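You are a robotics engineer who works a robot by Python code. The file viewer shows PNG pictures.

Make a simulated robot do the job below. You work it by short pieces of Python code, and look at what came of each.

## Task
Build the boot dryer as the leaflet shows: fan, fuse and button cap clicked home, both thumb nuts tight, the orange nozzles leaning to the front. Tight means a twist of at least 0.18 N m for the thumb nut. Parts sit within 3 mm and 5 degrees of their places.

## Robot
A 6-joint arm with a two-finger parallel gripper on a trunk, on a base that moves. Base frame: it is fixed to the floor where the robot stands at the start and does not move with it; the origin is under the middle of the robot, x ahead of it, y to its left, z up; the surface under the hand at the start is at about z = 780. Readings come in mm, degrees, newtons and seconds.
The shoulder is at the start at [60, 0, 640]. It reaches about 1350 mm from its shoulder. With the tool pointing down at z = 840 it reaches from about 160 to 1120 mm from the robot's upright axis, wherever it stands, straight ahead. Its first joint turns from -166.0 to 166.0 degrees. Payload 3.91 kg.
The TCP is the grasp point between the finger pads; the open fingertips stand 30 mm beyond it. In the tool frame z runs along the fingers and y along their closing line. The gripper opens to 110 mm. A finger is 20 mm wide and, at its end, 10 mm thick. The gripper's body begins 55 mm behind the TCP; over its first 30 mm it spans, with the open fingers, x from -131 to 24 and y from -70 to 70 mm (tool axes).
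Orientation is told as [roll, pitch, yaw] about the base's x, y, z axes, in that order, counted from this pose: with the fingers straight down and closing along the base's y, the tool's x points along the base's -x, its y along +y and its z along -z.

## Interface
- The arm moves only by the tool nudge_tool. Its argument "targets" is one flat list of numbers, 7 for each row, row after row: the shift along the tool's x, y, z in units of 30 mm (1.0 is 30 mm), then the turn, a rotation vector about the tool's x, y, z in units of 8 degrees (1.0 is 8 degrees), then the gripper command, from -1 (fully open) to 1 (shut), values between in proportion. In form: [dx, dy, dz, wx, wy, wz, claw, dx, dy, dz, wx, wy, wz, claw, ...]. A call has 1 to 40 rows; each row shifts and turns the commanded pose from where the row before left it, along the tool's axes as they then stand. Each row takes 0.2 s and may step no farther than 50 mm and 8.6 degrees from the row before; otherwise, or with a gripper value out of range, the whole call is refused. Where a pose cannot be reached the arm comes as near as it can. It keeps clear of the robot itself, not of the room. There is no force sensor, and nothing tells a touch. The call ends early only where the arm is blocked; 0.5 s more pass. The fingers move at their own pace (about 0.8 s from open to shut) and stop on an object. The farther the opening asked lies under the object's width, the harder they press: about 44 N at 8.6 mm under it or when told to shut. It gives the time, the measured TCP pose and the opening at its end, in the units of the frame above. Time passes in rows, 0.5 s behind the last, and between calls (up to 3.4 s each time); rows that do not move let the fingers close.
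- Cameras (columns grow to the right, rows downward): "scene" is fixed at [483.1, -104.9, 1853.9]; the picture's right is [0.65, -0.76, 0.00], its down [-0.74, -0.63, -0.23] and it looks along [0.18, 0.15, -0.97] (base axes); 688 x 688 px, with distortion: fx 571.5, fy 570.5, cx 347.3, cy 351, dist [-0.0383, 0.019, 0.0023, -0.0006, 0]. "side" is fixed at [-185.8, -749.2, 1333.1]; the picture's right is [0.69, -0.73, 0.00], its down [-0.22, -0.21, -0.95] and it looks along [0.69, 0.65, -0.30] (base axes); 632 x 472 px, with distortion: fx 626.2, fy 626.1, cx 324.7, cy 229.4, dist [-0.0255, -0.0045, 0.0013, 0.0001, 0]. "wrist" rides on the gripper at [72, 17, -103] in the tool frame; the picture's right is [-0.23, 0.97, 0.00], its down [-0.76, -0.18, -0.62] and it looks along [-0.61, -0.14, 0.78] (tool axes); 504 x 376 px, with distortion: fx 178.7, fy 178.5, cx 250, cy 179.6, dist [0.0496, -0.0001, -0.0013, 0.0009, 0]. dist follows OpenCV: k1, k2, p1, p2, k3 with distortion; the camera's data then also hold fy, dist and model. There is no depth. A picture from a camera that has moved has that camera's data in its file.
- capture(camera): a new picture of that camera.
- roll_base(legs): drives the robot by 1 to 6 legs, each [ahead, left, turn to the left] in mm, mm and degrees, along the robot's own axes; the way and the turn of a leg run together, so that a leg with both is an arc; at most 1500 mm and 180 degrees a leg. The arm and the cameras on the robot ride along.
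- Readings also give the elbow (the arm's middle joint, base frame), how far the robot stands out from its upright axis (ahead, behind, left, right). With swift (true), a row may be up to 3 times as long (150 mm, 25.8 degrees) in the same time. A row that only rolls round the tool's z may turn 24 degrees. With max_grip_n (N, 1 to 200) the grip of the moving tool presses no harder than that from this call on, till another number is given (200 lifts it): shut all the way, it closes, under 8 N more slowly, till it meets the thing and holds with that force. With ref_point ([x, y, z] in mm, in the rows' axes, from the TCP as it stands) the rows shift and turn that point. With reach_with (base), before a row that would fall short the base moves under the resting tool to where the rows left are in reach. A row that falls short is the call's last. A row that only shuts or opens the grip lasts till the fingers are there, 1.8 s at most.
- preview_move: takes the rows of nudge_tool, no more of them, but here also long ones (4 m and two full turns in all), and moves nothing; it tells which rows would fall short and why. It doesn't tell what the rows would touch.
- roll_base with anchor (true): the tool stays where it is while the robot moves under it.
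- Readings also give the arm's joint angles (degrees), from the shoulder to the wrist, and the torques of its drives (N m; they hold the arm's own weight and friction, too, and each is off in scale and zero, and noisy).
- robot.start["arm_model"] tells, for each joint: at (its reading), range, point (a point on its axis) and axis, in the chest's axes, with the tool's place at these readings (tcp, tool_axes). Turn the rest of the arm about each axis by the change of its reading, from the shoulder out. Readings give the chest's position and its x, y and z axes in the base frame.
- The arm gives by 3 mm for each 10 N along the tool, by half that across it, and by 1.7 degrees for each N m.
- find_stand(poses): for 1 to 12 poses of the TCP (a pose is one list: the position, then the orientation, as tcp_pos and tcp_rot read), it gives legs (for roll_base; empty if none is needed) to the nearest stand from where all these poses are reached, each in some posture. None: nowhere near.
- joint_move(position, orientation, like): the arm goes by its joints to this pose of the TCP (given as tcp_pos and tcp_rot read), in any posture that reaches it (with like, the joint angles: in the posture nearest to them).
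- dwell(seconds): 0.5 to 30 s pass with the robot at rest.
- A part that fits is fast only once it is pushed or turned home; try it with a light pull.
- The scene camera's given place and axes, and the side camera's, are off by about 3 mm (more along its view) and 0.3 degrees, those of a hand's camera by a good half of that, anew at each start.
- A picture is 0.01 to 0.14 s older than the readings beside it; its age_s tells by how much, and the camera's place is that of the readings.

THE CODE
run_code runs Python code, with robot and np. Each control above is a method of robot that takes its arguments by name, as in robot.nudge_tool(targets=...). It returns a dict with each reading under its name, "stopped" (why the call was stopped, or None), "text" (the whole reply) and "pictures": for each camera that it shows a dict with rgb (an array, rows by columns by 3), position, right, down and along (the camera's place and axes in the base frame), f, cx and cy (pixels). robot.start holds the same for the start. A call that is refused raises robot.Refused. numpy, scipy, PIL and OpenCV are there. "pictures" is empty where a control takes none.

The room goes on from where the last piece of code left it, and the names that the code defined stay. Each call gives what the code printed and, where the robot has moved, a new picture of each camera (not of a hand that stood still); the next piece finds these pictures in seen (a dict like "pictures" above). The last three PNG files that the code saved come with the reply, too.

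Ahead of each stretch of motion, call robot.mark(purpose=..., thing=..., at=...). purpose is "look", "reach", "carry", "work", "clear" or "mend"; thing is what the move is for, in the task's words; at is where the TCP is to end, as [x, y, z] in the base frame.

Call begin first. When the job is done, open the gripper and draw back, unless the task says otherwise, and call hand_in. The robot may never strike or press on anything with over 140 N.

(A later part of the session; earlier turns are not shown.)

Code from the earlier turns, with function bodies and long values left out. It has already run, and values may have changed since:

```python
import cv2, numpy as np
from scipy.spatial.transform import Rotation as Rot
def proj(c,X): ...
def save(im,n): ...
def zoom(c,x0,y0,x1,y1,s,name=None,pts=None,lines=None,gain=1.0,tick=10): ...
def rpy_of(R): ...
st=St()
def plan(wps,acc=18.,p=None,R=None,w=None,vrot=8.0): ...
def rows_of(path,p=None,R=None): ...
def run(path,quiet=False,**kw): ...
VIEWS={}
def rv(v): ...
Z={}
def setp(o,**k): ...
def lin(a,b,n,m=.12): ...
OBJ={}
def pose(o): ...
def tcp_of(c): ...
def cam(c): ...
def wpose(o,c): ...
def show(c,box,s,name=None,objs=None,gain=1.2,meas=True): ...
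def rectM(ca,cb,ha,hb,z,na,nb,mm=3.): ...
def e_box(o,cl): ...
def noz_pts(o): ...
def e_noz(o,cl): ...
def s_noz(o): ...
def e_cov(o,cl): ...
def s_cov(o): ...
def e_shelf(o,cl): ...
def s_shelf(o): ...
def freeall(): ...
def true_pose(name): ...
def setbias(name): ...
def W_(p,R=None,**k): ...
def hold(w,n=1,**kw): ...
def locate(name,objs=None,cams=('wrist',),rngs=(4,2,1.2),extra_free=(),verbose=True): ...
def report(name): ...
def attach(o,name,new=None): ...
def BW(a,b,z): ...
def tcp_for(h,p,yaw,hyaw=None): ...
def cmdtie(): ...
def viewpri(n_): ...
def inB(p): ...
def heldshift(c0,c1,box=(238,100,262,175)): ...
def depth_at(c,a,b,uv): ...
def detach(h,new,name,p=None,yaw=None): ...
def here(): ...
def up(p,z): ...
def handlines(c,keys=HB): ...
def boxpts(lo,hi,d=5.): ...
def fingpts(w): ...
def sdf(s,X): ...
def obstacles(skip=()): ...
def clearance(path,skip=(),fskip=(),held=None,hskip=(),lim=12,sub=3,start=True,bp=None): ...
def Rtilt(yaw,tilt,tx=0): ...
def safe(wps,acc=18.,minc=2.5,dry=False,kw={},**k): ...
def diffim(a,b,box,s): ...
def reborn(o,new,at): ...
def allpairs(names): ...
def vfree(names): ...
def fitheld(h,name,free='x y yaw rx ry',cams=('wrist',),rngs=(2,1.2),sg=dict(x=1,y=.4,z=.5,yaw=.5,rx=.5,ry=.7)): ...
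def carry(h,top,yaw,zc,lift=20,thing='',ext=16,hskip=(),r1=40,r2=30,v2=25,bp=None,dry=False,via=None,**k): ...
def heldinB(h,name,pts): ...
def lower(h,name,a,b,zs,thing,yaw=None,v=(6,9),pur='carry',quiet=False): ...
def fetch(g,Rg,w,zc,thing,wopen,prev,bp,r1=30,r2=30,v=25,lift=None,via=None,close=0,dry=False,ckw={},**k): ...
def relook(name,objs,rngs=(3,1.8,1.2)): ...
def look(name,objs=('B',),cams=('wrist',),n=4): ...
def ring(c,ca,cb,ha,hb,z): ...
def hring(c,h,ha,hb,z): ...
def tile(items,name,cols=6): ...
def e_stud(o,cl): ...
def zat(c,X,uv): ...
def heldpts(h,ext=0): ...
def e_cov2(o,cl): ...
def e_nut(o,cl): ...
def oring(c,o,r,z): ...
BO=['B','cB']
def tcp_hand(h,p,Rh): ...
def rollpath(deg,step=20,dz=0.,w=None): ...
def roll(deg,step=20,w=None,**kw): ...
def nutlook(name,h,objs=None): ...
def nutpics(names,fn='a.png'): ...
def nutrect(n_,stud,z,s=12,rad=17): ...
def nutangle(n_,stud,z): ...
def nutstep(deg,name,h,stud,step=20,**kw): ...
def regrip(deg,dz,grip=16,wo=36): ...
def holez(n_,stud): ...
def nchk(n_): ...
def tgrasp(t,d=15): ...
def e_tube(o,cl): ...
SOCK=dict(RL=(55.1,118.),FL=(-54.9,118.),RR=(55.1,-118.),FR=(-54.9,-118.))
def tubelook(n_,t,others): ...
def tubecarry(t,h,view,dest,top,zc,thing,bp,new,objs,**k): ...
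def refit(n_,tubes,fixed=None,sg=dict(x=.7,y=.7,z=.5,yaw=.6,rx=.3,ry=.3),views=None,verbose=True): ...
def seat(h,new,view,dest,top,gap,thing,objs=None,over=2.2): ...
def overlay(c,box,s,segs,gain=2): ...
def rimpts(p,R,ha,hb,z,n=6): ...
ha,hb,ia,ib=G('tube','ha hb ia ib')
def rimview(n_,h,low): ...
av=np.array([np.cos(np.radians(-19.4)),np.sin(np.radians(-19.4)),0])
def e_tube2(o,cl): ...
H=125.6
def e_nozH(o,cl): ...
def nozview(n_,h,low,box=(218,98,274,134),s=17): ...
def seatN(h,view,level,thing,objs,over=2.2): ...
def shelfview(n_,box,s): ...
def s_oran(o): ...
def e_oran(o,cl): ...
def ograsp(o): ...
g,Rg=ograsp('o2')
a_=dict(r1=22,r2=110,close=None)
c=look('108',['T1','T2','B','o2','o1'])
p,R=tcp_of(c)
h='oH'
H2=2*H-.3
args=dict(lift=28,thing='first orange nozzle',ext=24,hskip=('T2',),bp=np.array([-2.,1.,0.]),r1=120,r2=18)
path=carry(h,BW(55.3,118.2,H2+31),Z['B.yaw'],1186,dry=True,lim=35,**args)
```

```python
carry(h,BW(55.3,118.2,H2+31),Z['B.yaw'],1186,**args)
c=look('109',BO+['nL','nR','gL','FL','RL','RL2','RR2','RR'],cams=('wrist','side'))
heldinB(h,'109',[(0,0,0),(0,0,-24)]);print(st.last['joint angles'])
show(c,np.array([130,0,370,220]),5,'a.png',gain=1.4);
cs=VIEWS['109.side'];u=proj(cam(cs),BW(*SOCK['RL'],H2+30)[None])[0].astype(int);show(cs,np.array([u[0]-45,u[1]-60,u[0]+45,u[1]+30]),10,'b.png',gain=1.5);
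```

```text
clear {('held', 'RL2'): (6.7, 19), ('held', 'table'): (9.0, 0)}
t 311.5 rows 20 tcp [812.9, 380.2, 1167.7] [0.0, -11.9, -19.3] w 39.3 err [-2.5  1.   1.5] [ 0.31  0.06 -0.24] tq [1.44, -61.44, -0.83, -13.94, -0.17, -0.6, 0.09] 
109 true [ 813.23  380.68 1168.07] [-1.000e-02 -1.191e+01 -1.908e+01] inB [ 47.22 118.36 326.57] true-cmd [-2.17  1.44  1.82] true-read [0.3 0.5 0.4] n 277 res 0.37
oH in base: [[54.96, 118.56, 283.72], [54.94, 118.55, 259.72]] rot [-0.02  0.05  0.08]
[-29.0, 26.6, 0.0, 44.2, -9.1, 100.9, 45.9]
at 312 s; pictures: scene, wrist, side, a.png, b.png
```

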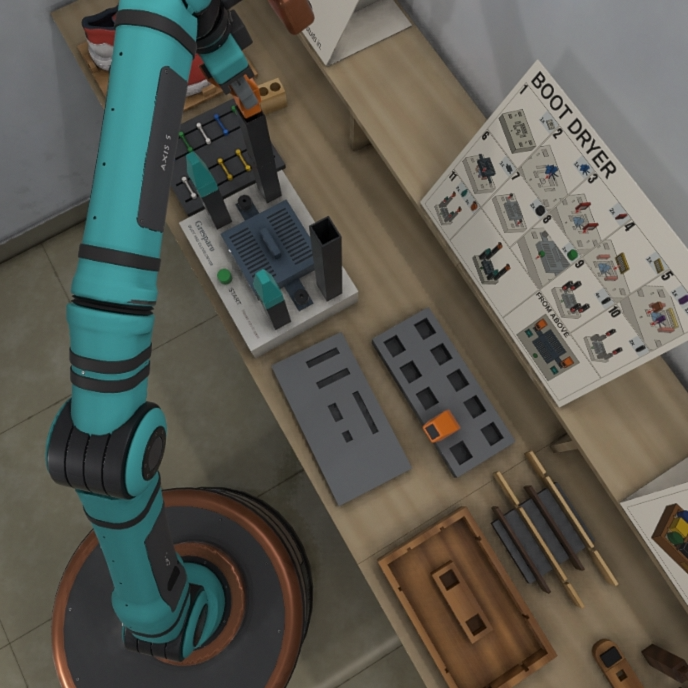

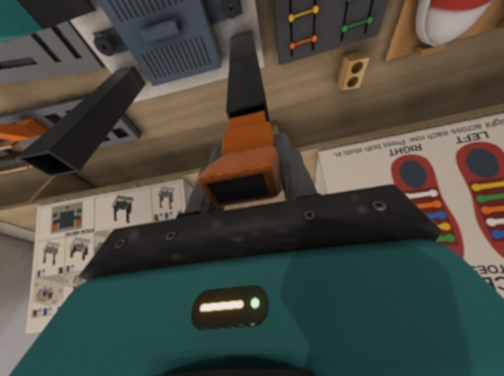

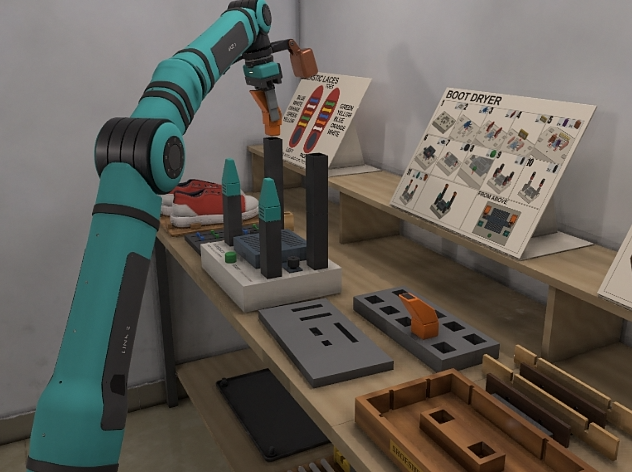

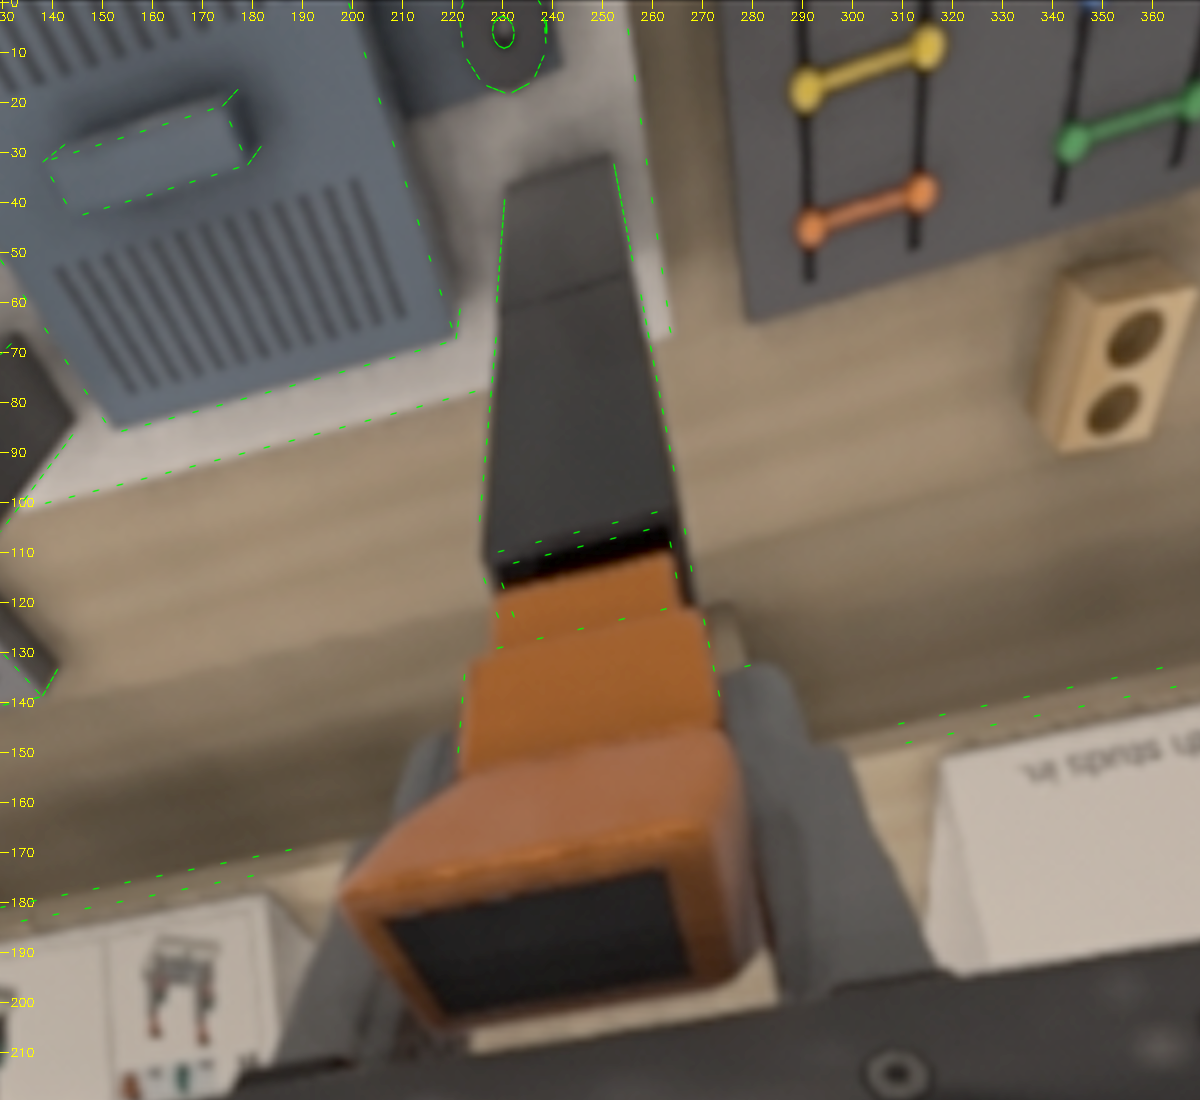

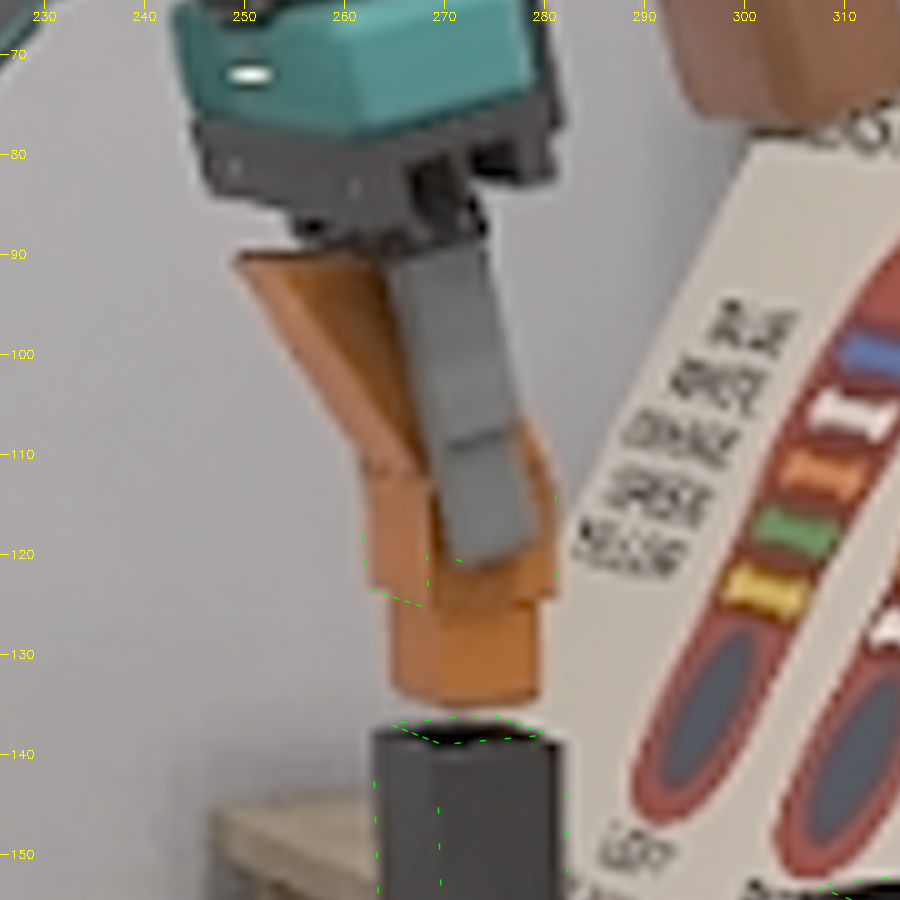

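```python
def rimptsA(p,R,ha,hb,z,n=7):
    t=np.linspace(-1,1,n);L=[(-ha,hb*x,z) for x in t]+[(-ha+d,s*hb,z) for s in(-1,1) for d in(3,6,9)]
    return np.array(L)@R.T+p
def oview(n_,h,low,box=(216,96,278,140),s=16):
    c=VIEWS[n_+'.wrist'];p,R=wpose(h,c);segs=[(rimptsA(p,R,16.6,19.9,0),(255,0,255)),(rimptsA(p,R,13.3,16.4,-23.5),(0,0,255))]
    if low:q,Q=pose(low);segs+=[(rimptsA(q,Q,ha,hb,0),(255,0,0)),(rimptsA(q,Q,ia,ib,0),(255,255,0))]
    return overlay(c,box,s,segs)
def e_oranH(o,cl):
    A,B_,C=noz_pts(o);E=[lin(A[i],B_[i],5,.15) for i in range(2)]
    for t in(-1,1):E+=[lin((-16.6,t*19.9,0),(-16.6,t*16.9,0),2,.35),lin((-13.3,t*16.4,-21),(-13.3,t*16.4,-8),3,.15)]
    return E
OBJ[h]=(e_oranH,s_oran)
refit('109',['RL2','RL','RR2','RR'],fixed=BO+['nL','nR','T2','T1'])
fitheld(h,'109','x y yaw rx',sg=dict(x=.7,y=.3,z=.5,yaw=.4,rx=.3,ry=.4));heldinB(h,'109',[(0,0,0),(0,0,-24)])
save(oview('109',h,'RL2'),'a.png')
save(np.hstack([zoom(VIEWS[n+'.wrist'],190,110,290,210,5,gain=1.5) for n in('108','109')]),'b.png')
```

```text
{'109.wrist': (327, 0.23)}
v109 x=0.37(0.38) y=0.85(0.32) z=0.77(0.36) rx=-0.12(0.06) ry=0.03(0.07) rz=0.07(0.03)
RL2 x=821.67(0.33) y=378.28(0.31) z=1092.03(0.45) yaw=-18.82(0.49) rx=0.03(0.14) ry=-0.73(0.24)
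RL x=822.13(0.43) y=377.81(0.35) z=967.10(0.50) yaw=-18.87(0.58) rx=-0.09(0.19) ry=-0.17(0.27)
RR2 x=743.09(0.30) y=154.24(0.51) z=1092.71(0.34) yaw=-19.03(0.27) rx=-0.15(0.25) ry=0.05(0.15)
RR x=743.32(0.23) y=154.21(0.63) z=967.10(0.50) yaw=-18.82(0.27) rx=-0.17(0.28) ry=-0.07(0.18)
RL2 top [ 55.97 118.86 250.53] foot [ 57.57 118.94 124.94] yaw 0.29
RL top [ 56.57 118.56 125.6 ] foot [ 56.94 118.37   0.  ] yaw 0.24
RR2 top [  55.06 -118.56  251.21] foot [  54.95 -118.89  125.61] yaw 0.08
RR top [  55.29 -118.52  125.6 ] foot [  55.43 -118.89    0.  ] yaw 0.28
tcp [ 47.13 118.73 326.97] true-cmd [-2.13  1.82  2.22]
{'109.wrist': (15, 0.31)}
oH x=-0.70(0.28) y=0.09(0.12) yaw=-0.04(0.36) rx=0.11(0.25)
oH in base: [[55.43, 118.71, 284.23], [55.41, 118.71, 260.23]] rot [-0.    0.05 -0.15]
at 312 s; pictures: a.png, b.png
```

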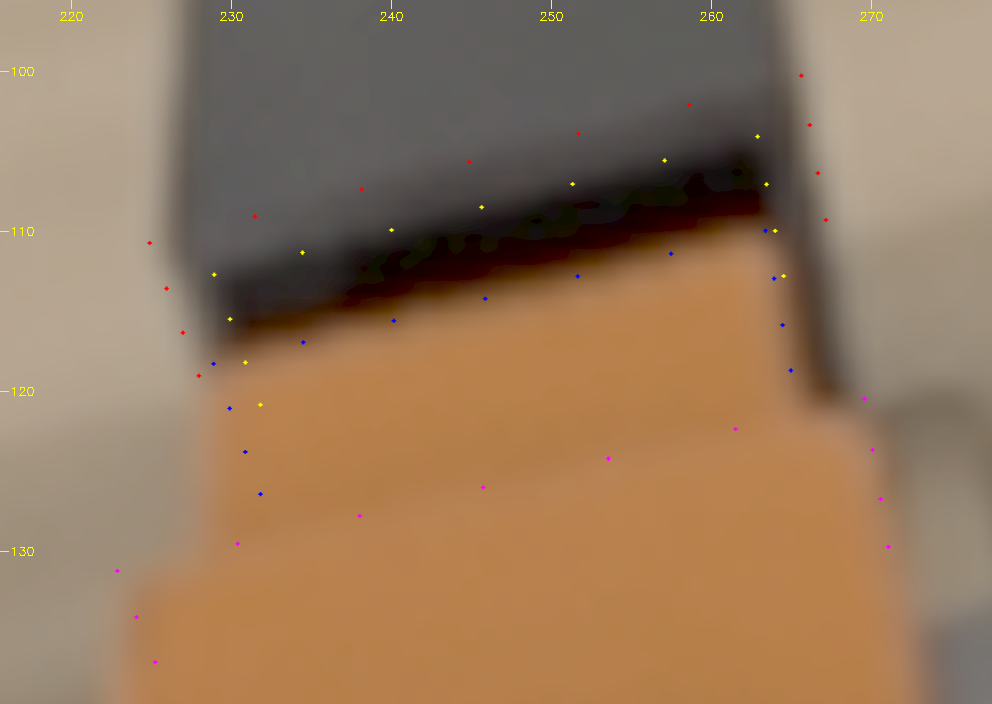

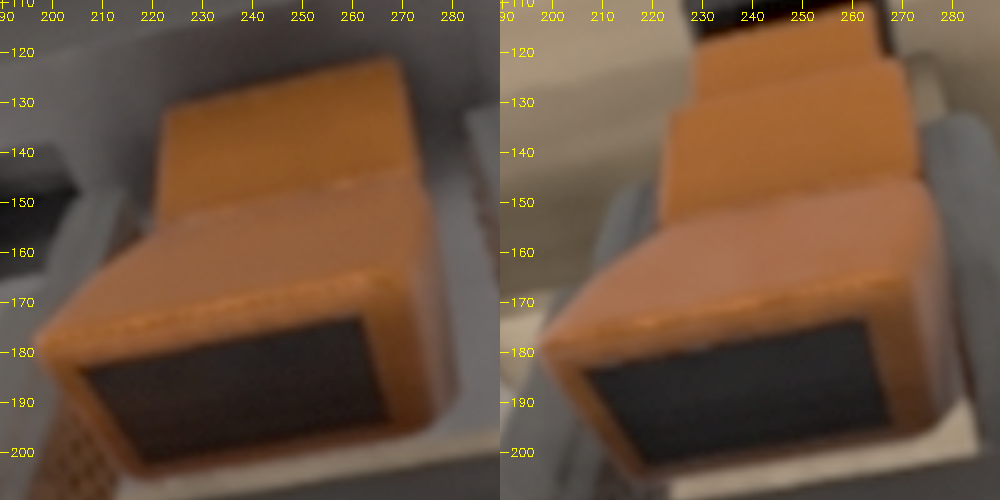

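```python
lower(h,'109',55.8,118.85,[H2+26,H2+14],'first orange nozzle',v=(5,6),yaw=Z['B.yaw']+.15)
objs=BO+['nL','nR','T2','T1','RR2','RR']
c=look('110',objs);heldinB(h,'110',[(0,0,0)])
z=inB(wpose(h,c)[0])[2]
if abs(z-H2-14)<1.8:
    c=seatN(h,'111',H2,'first orange nozzle',objs,over=2.3)
    save(np.vstack([oview('110',h,'RL2'),oview('111',h,'RL2')]),'a.png')
else: save(oview('110',h,'RL2'),'a.png')
```

```text
bias [-2.13  1.82  2.22] [ 0.19  0.09 -0.17]
t 312.7 rows 4 tcp [813.7, 379.6, 1147.3] [-0.2, -11.9, -18.8] w 39.3 err [-2.   0.4  0.4] [ 0.14  0.17 -0.08] tq [1.15, -61.9, -0.34, -14.69, 0.03, -0.42, 0.16] 
110 true [ 813.44  381.28 1148.81] [ -0.25 -11.87 -18.71] inB [ 47.22 119.   307.31] true-cmd [-2.3   2.06  1.9 ] true-read [-0.3  1.7  1.5] n 274 res 0.25
oH in base: [[55.49, 118.96, 264.57]] rot [-0.13  0.09  0.32]
t 313.7 rows 3 tcp [813.8, 381.3, 1133.2] [0.0, -12.0, -18.9] w 39.3 err [-1.9  2.1  2.3] [ 0.29  0.01 -0.14] tq [1.51, -56.42, -0.41, -13.46, -0.02, -0.03, 0.11] 
111 true [ 813.23  381.62 1134.84] [ -0.13 -12.01 -18.75] inB [ 46.92 119.25 293.34] true-cmd [-2.5  2.4  3.9] true-read [-0.6  0.3  1.6] n 259 res 0.25
oH in base: [[55.29, 119.3, 250.62], [55.22, 119.3, 330.62]] rot [-0.   -0.05  0.31]
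at 314 s; pictures: scene, wrist, side, a.png
```

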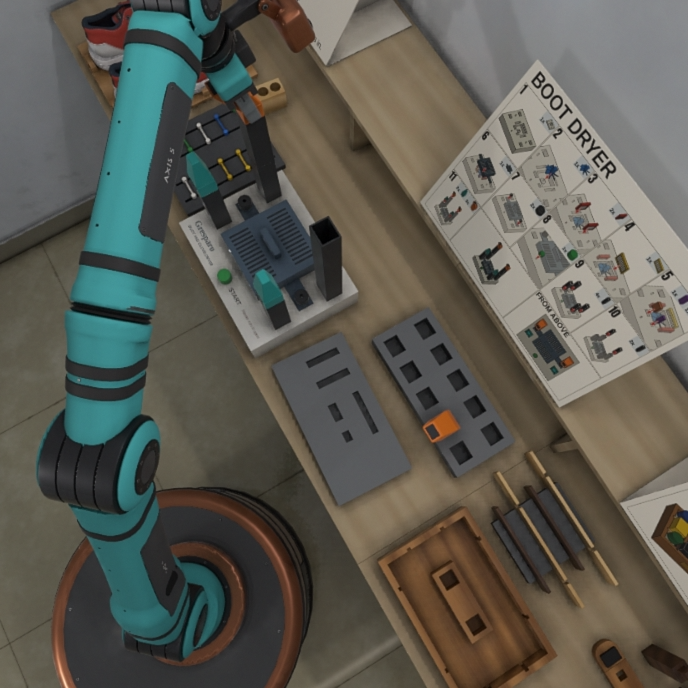

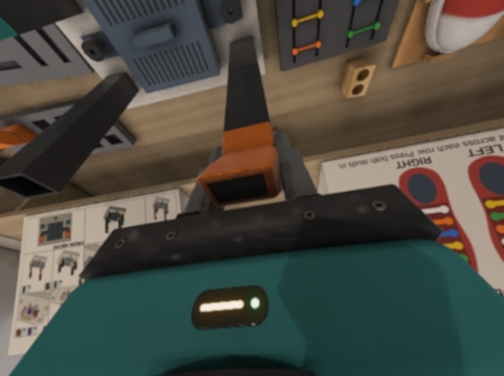

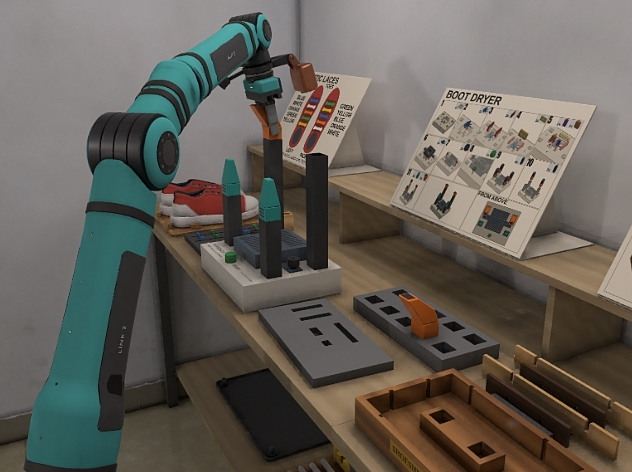

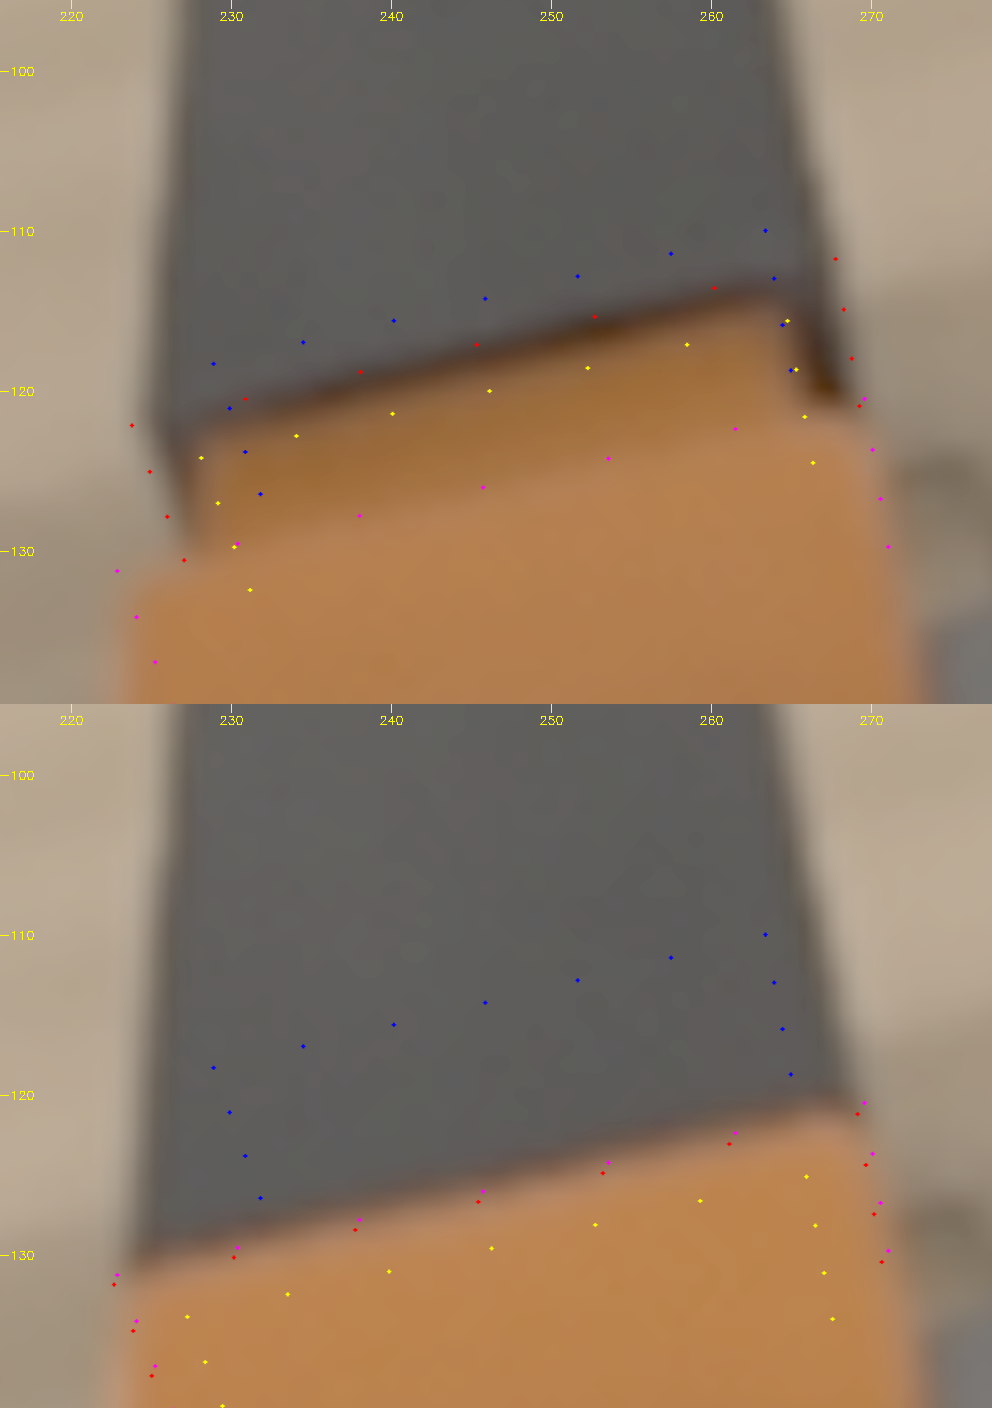

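```python
detach(h,'oL','111',p=BW(55.3,119,H2),yaw=Z['B.yaw']);OBJ['oL']=(e_oran,s_oran)
st.bp=np.array([-2.4,2.2,2.]);st.bR=rv((.25,0,-.1))
setp('o1',yaw=-19.25)
g,Rg=ograsp('o1')
a_=dict(r1=15,r2=190,close=None)
path=fetch(g,Rg,55,1216,'second orange nozzle',55,'first orange nozzle',(-5.2,1.3,0.),dry=True,lim=35,**a_)
print(robot.preview_move(targets=rows_of(path[:40]))['text'][:200])
for q,R,w in path:print(inB(q).round(0),end=' ')
```

```text
clear {('fing', 'oL'): (5.5, 1), ('body', 'oL'): (7.1, 0), ('fing', 'o1'): (7.1, 27), ('body', 'o1'): (9.2, 28), ('fing', 'RL2'): (12.0, 0), ('fing', 'T2'): (12.0, 28), ('brown', 'leaflet'): (19.9, 27), ('brown', 'sh'): (26.8, 27), ('pod', 'oL'): (31.4, 0), ('cam', 'oL'): (34.2, 0)} 29
every row is in reach
[ 50. 118. 298.] [ 50. 118. 324.] [ 50. 116. 366.] [ 55.  74. 373.] [ 59.  29. 373.] [ 64. -16. 373.] [ 69. -61. 373.] [  74. -106.  373.] [  78. -151.  373.] [  83. -196.  374.] [  88. -241.  374.] [  93. -285.  373.] [  97. -330.  365.] [ 102. -370.  347.] [ 104. -396.  327.] [ 106. -412.  308.] [ 107. -424.  287.] [ 108. -433.  264.] [ 109. -439.  240.] [ 109. -442.  216.] [ 109. -444.  191.] [ 109. -444.  167.] [ 109. -444.  142.] [ 109. -444.  118.] [ 109. -444.   93.] [ 109. -444.   69.] [ 109. -444.   44.] [ 109. -444.   21.] [ 109. -444.   12.]
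at 314 s; pictures: scene, wrist, side
```

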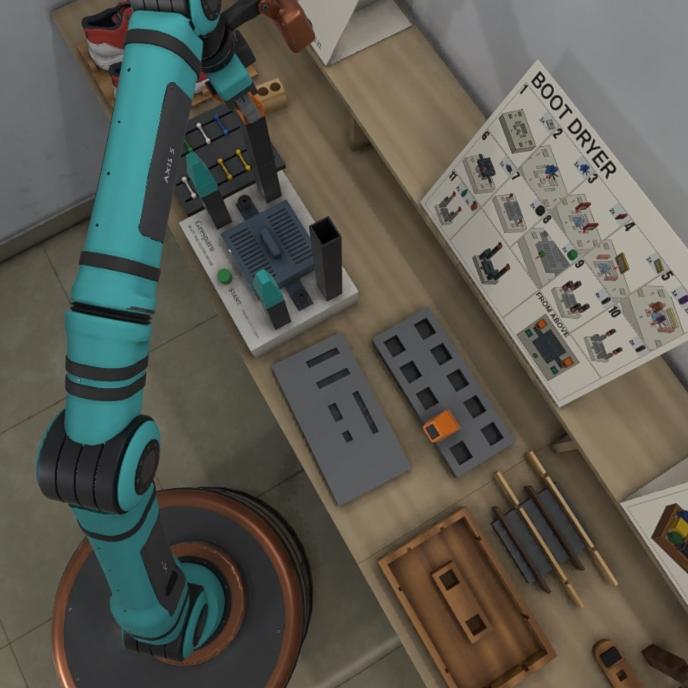

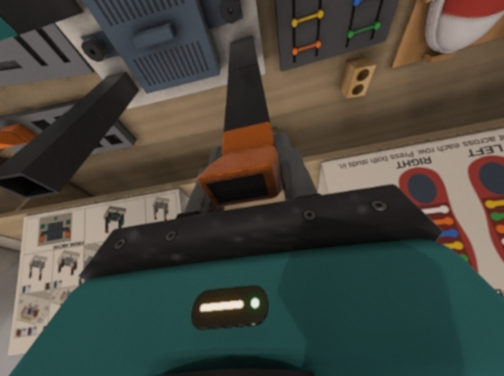

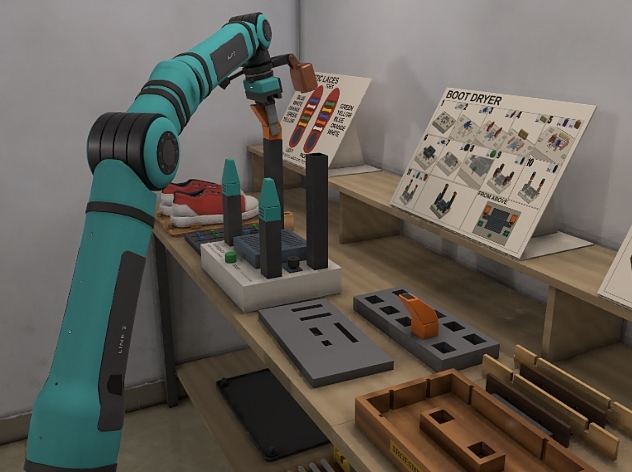

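```python
a_=dict(r1=15,r2=190,close=None,lift=av*14+[0,0,60])
path=fetch(g,Rg,55,1216,'second orange nozzle',55,'first orange nozzle',(-5.2,1.3,0.),dry=True,lim=35,**a_)
t=robot.preview_move(targets=rows_of(path[:40]))['text'][:200];print(t)
for q,R,w in path[:8]:print(inB(q).round(0),end=' ')
if t.startswith('every row'):
    fetch(g,Rg,55,1216,'second orange nozzle',55,'first orange nozzle',(-5.2,1.3,0.),**a_)
    c=look('112',['T1','T2','o1'])
    p,R=tcp_of(c);print('tcp in nozzle',(pose('o1')[1].T@(p-pose('o1')[0])).round(2))
    show(c,np.array([100,0,400,240]),4,'a.png',gain=1.4);
```

```text
clear {('fing', 'oL'): (5.5, 1), ('body', 'oL'): (7.0, 0), ('fing', 'o1'): (7.1, 28), ('body', 'o1'): (9.2, 29), ('fing', 'RL2'): (11.9, 0), ('fing', 'T2'): (12.0, 29), ('brown', 'leaflet'): (19.8, 28), ('brown', 'sh'): (26.8, 28), ('pod', 'oL'): (31.7, 0), ('cam', 'oL'): (34.1, 0)} 30
every row is in reach
[ 52. 118. 298.] [ 57. 118. 320.] [ 63. 118. 344.] [ 65. 112. 371.] [ 68.  69. 373.] [ 72.  24. 373.] [ 75. -21. 373.] [ 79. -65. 373.] clear {('fing', 'oL'): (5.5, 1), ('body', 'oL'): (7.0, 0), ('fing', 'o1'): (7.1, 28), ('body', 'o1'): (9.2, 29), ('fing', 'RL2'): (11.9, 0)} 30
t 321.6 rows 30 tcp [682.8, -167.9, 854.2] [-0.2, -11.8, -19.3] w 55.1 err [-5.   2.7  0.3] [ 0.13  0.25 -0.19] tq [1.81, -34.52, 0.35, -14.92, 0.22, -0.67, -0.03] 
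112 true [ 682.65 -168.31  853.17] [ -0.15 -11.79 -19.18] inB [ 103.53 -443.13   11.68] true-cmd [-5.2   2.33 -0.73] true-read [-0.1 -0.4 -1. ] n 43 res 0.19
tcp in nozzle [-6.34  0.98 42.77]
at 322 s; pictures: scene, wrist, side, a.png
```

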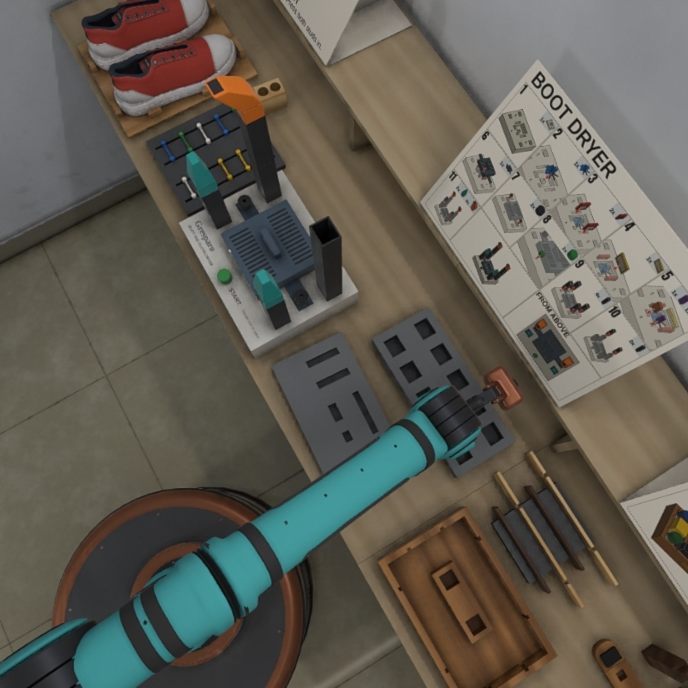

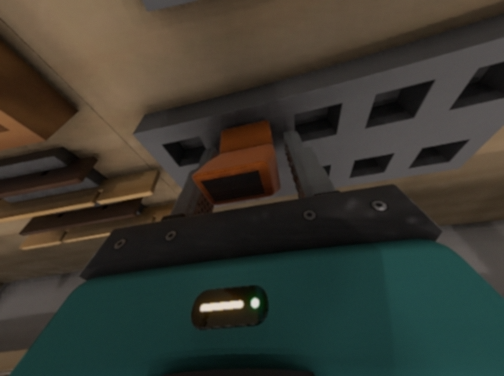

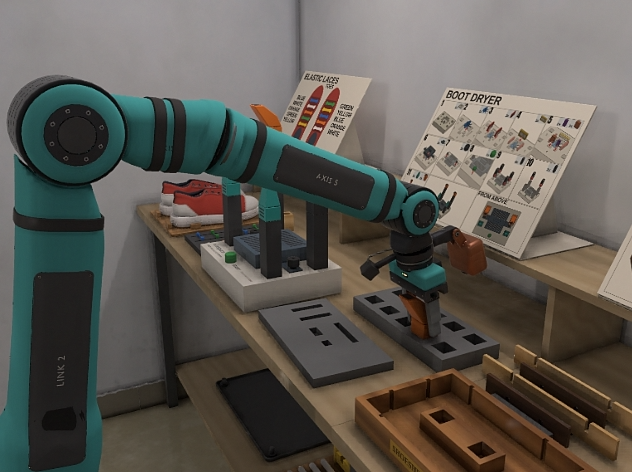

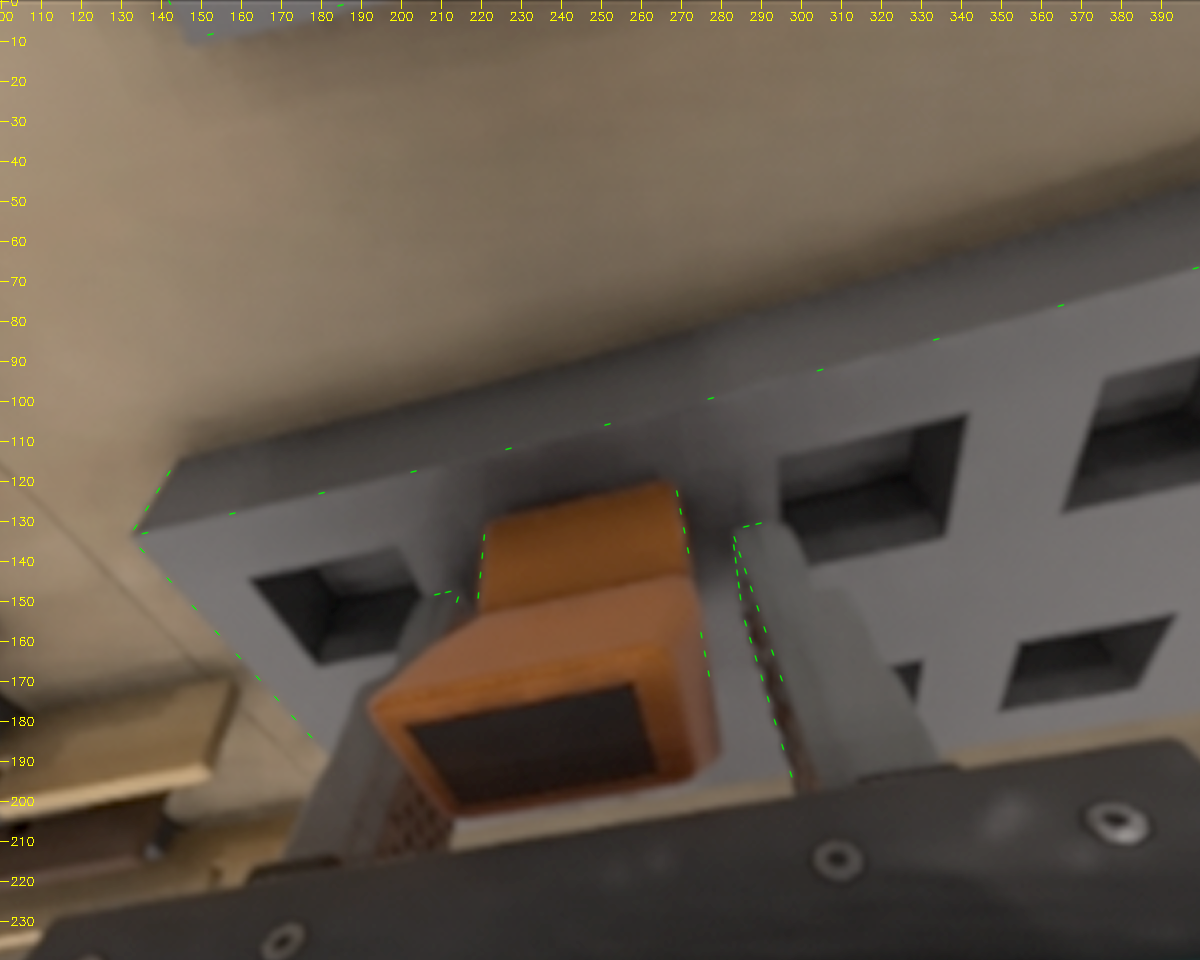

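```python
bv=np.array([-av[1],av[0],0])
run([(st.p-.9*bv,st.R.copy(),0)],quiet=True);print(st.last['width'])
h='o1H';attach('o1','112',h);setp(h,y=0.1,rx=0.1,yaw=0.);OBJ[h]=(e_oranH,s_oran)
st.bp=np.array([-5.2,2.2,-.4]);st.bR=rv((.15,.2,-.15))
args=dict(lift=28,thing='second orange nozzle',ext=24,hskip=('T2',),bp=np.array([-2.6,1.8,1.5]),r1=170,r2=16)
path=carry(h,BW(55.1,-118.4,H2+31),Z['B.yaw'],1184,dry=True,lim=35,**args)
t=robot.preview_move(targets=rows_of(path))['text'][:200];print(t)
for q,R,w in path[-9:]:print(inB(q).round(0),end=' ')
assert t.startswith('every row')
carry(h,BW(55.1,-118.4,H2+31),Z['B.yaw'],1184,**args)
c=look('113',BO+['nL','nR','gR','RL','RL2','RR2','RR','T1','T2'],cams=('wrist','side'))
refit('113',['RL2','RL','RR2','RR'],fixed=BO+['nL','nR','T2','T1'])
fitheld(h,'113','x y yaw rx',sg=dict(x=.7,y=.3,z=.5,yaw=.4,rx=.3,ry=.4));heldinB(h,'113',[(0,0,0),(0,0,-24)])
save(oview('113',h,'RR2'),'a.png')
save(np.hstack([zoom(VIEWS[n+'.wrist'],190,110,290,210,5,gain=1.5) for n in('112','113')]),'b.png')
```

```text
39.1
o1H in hand [ -2.54  -0.87 -43.17] -0.04 [ 1.400e-01  1.179e+01 -1.000e-02]
clear {('held', 'RR2'): (6.6, 16), ('held', 'table'): (11.1, 0), ('fing', 'T2'): (16.4, 0), ('brown', 'leaflet'): (18.5, 0), ('brown', 'sh'): (24.5, 0)}
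every row is in reach
[ 102. -401.  303.] [  95. -364.  328.] [  87. -320.  340.] [  79. -275.  342.] [  71. -230.  342.] [  63. -185.  341.] [  56. -143.  341.] [  52. -120.  332.] [  52. -119.  323.] clear {('held', 'RR2'): (6.6, 16), ('held', 'table'): (11.1, 0)}
t 327.3 rows 17 tcp [736.1, 155.1, 1164.1] [-0.3, -11.7, -19.2] w 39.1 err [-3.7  0.5 -0.6] [-0.    0.35 -0.29] tq [1.39, -41.84, 0.28, -15.41, -0.12, -0.51, 0.01] 
113 true [ 736.66  156.54 1163.27] [ -0.32 -11.87 -19.16] inB [  48.23 -118.5   321.77] true-cmd [-3.13  1.91 -1.4 ] true-read [ 0.6  1.4 -0.8] n 220 res 0.33
{'113.wrist': (229, 0.19)}
v113 x=0.07(0.41) y=1.41(0.35) z=0.61(0.43) rx=0.04(0.06) ry=-0.17(0.06) rz=0.11(0.03)
RL2 x=821.34(0.56) y=378.57(0.51) z=1092.03(0.50) yaw=-18.94(0.58) rx=0.23(0.27) ry=-0.37(0.19)
RL x=821.60(0.56) y=378.42(0.50) z=967.10(0.50) yaw=-18.96(0.60) rx=-0.06(0.27) ry=-0.11(0.20)
RR2 x=744.12(0.35) y=153.47(0.35) z=1092.92(0.45) yaw=-19.08(0.49) rx=-0.17(0.14) ry=-0.03(0.24)
RR x=744.03(0.45) y=153.97(0.36) z=967.10(0.50) yaw=-18.66(0.58) rx=-0.14(0.18) ry=-0.12(0.27)
RL2 top [ 55.57 119.02 250.53] foot [ 56.37 119.54 124.94] yaw 0.17
RL top [ 55.87 118.97 125.6 ] foot [ 56.12 118.84   0.  ] yaw 0.15
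RR2 top [  56.29 -118.95  251.42] foot [  56.35 -119.33  125.82] yaw 0.03
RR top [  56.04 -118.51  125.6 ] foot [  56.3  -118.81    0.  ] yaw 0.45
tcp [  47.78 -118.68  323.22] true-cmd [-3.61  1.88  0.04]
{'113.wrist': (17, 0.27)}
o1H x=-2.44(0.23) y=0.13(0.12) yaw=-0.15(0.35) rx=0.19(0.22)
o1H in base: [[54.26, -118.7, 280.47], [54.29, -118.69, 256.47]] rot [ 0.02 -0.06 -0.17]
at 327 s; pictures: scene, wrist, side, a.png, b.png
```

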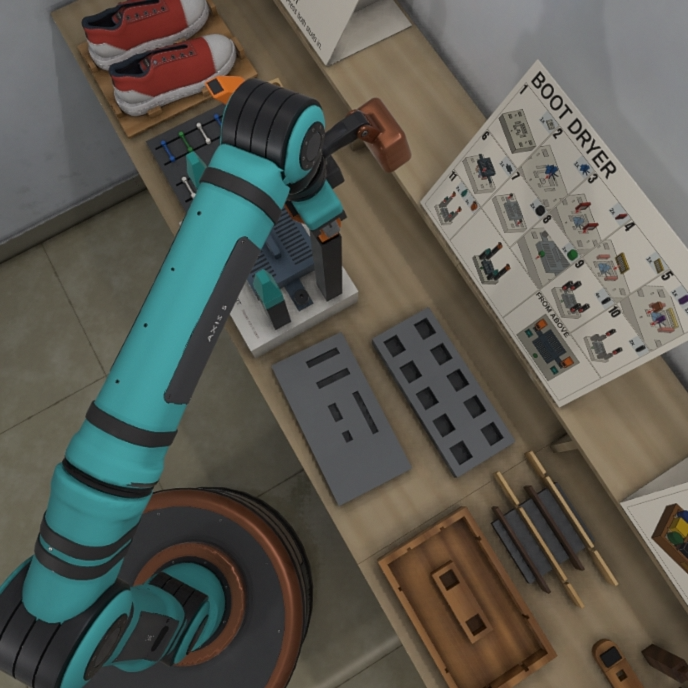

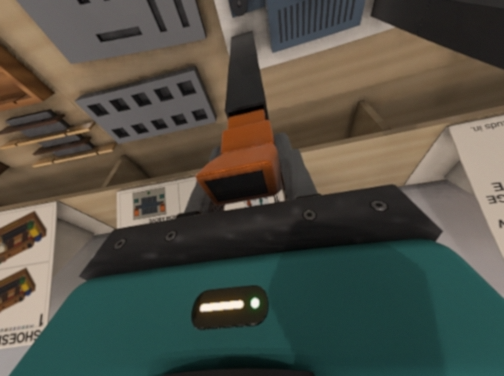

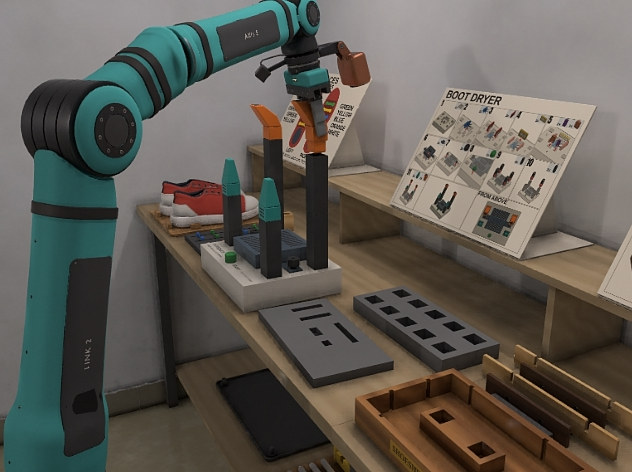

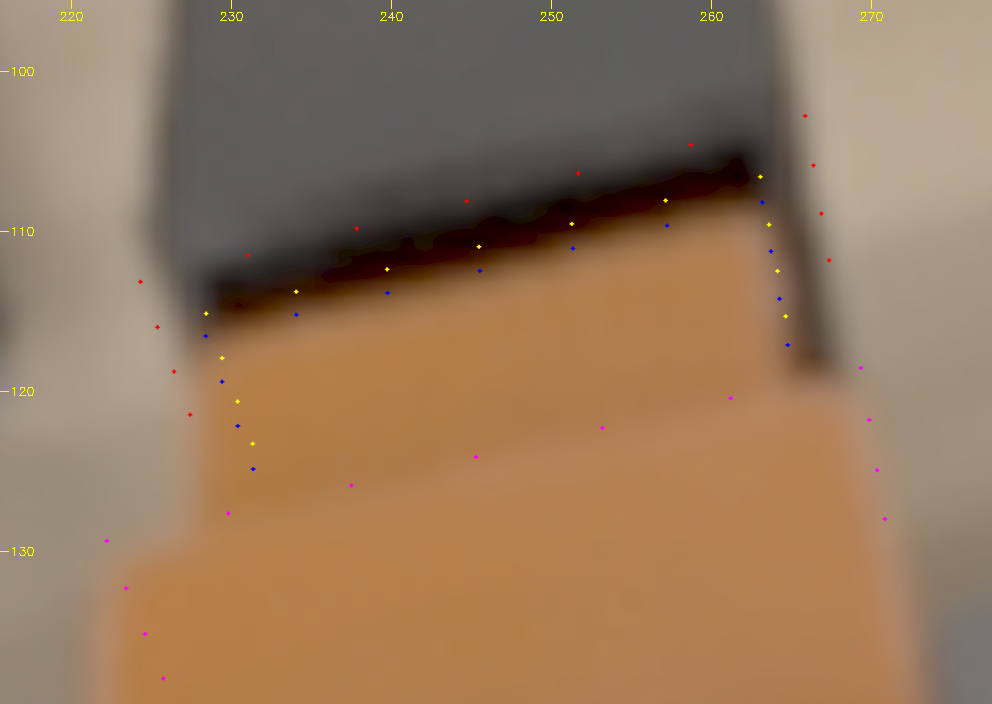

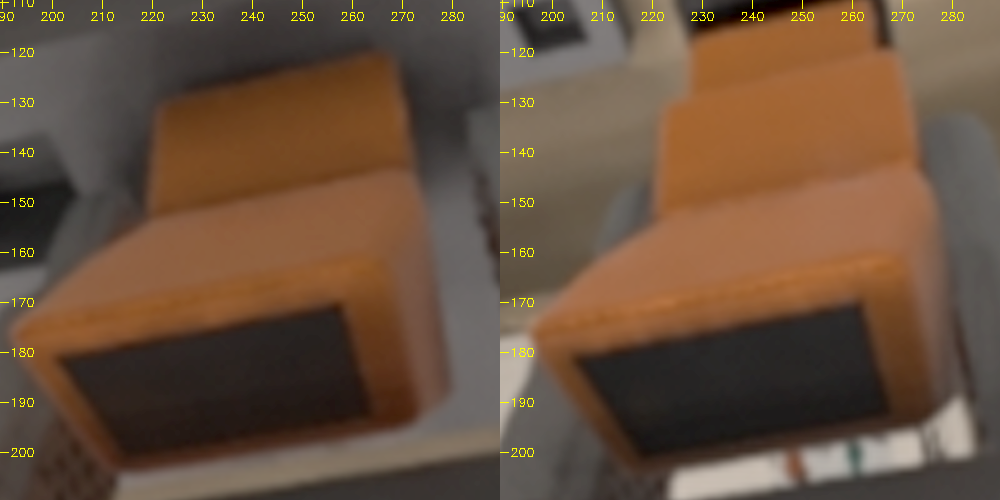

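```python
setp('RR2',**dict(zip('xyz',BW(54.2,-118.8,250.8))),rx=0,ry=0)
refit('113',['RR2','RR'],fixed=BO+['nL','nR','T2','T1','RL','RL2'],sg=dict(x=.7,y=.7,z=.3,yaw=.5,rx=.3,ry=.3))
heldinB(h,'113',[(0,0,0),(0,0,-24)])
save(oview('113',h,'RR2'),'a.png')
cs=VIEWS['113.side'];u=proj(cam(cs),BW(*SOCK['RR'],H2+20)[None])[0].astype(int);show(cs,np.array([u[0]-30,u[1]-30,u[0]+30,u[1]+30]),14,'b.png',gain=1.5);
```

```text
{'113.wrist': (231, 0.25)}
v113 x=0.08(0.29) y=1.22(0.30) z=1.19(0.31) rx=0.10(0.05) ry=-0.17(0.05) rz=0.12(0.02)
RR2 x=742.56(0.29) y=154.01(0.31) z=1092.08(0.29) yaw=-18.77(0.44) rx=-0.04(0.14) ry=-0.51(0.24)
RR x=744.33(0.44) y=153.84(0.35) z=967.10(0.30) yaw=-18.60(0.49) rx=-0.11(0.18) ry=-0.09(0.27)
RR2 top [  54.64 -118.96  250.58] foot [  55.74 -119.04  124.99] yaw 0.34
RR top [  56.37 -118.53  125.6 ] foot [  56.57 -118.77    0.  ] yaw 0.51
tcp [  47.85 -118.86  323.8 ] true-cmd [-3.6   1.69  0.62]
o1H in base: [[54.31, -118.84, 281.04], [54.32, -118.81, 257.04]] rot [ 0.07 -0.04 -0.17]
at 327 s; pictures: a.png, b.png
```

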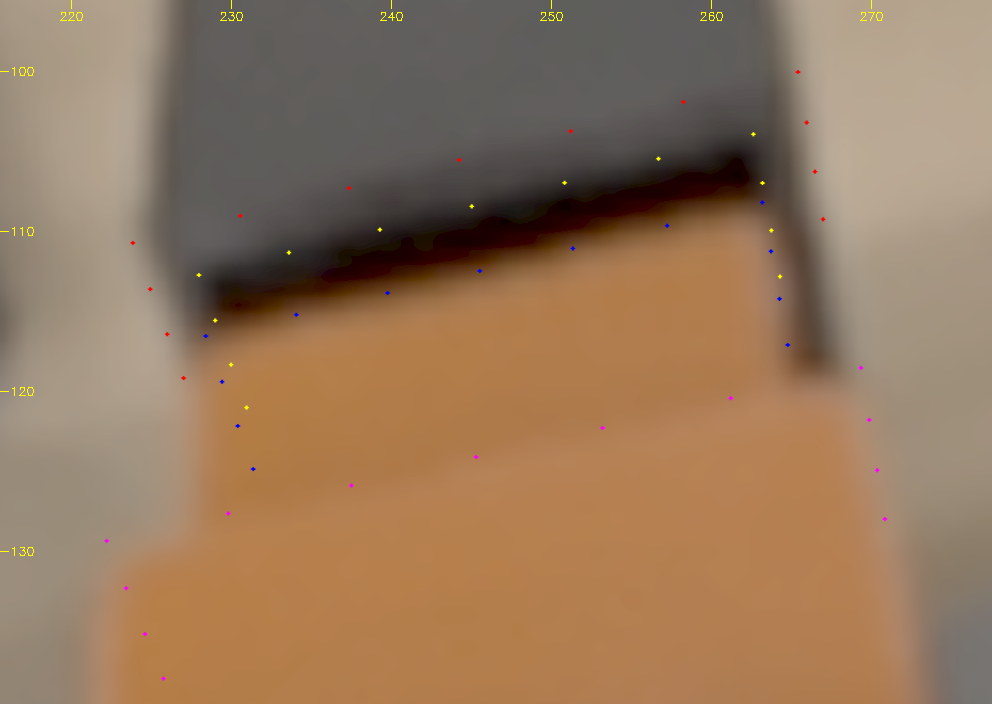

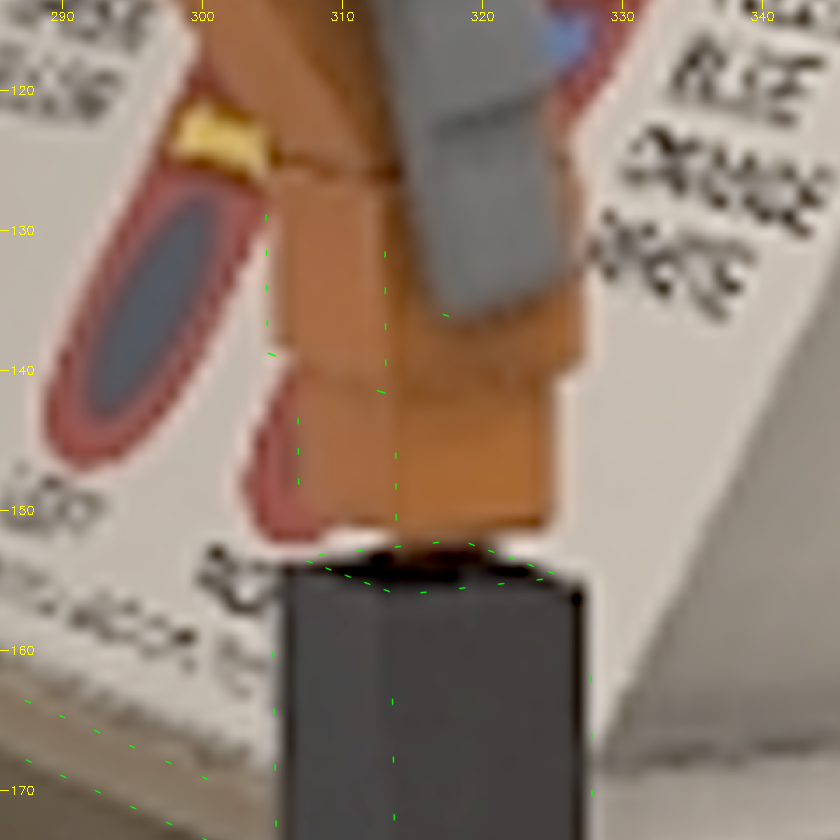

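```python
H2=250.7
lower(h,'113',54.55,-118.9,[H2+26,H2+14],'second orange nozzle',v=(5,6),yaw=Z['B.yaw']+.1)
objs=BO+['nL','nR','T2','T1','RL2','RL']
c=look('114',objs);heldinB(h,'114',[(0,0,0)])
z=inB(wpose(h,c)[0])[2]
if abs(z-H2-14)<2.2:
    c=seatN(h,'115',H2,'second orange nozzle',objs,over=2.3)
    save(np.vstack([oview('114',h,'RR2'),oview('115',h,'RR2')]),'a.png')
else: save(oview('114',h,'RR2'),'a.png')
```

```text
bias [-3.6   1.69  0.62] [ 0.09  0.18 -0.18]
t 328.5 rows 4 tcp [737.0, 154.7, 1149.6] [-0.3, -11.7, -19.2] w 39.1 err [-3.   0.2  1.3] [ 0.05  0.29 -0.56] tq [1.38, -40.19, -0.21, -15.39, -0.09, -0.67, 0.14] 
114 true [ 736.76  155.62 1149.1 ] [ -0.18 -11.81 -19.12] inB [  48.63 -119.33  307.6 ] true-cmd [-3.27  1.11  0.77] true-read [-0.2  0.9 -0.5] n 170 res 0.27
o1H in base: [[55.08, -119.34, 264.85]] rot [ 0.05 -0.03 -0.18]
t 329.7 rows 4 tcp [737.3, 155.6, 1134.4] [-0.2, -11.7, -19.2] w 39.1 err [-2.7  1.1  2.5] [ 0.15  0.26 -0.54] tq [1.74, -38.75, -0.38, -14.11, -0.02, -0.42, 0.06] 
115 true [ 736.69  156.23 1134.73] [ -0.18 -11.83 -19.12] inB [  48.36 -118.78  293.24] true-cmd [-3.34  1.72  2.85] true-read [-0.6  0.6  0.3] n 181 res 0.26
o1H in base: [[54.82, -118.78, 250.48], [54.76, -118.85, 330.48]] rot [ 0.05 -0.04 -0.18]
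at 330 s; pictures: scene, wrist, side, a.png
```

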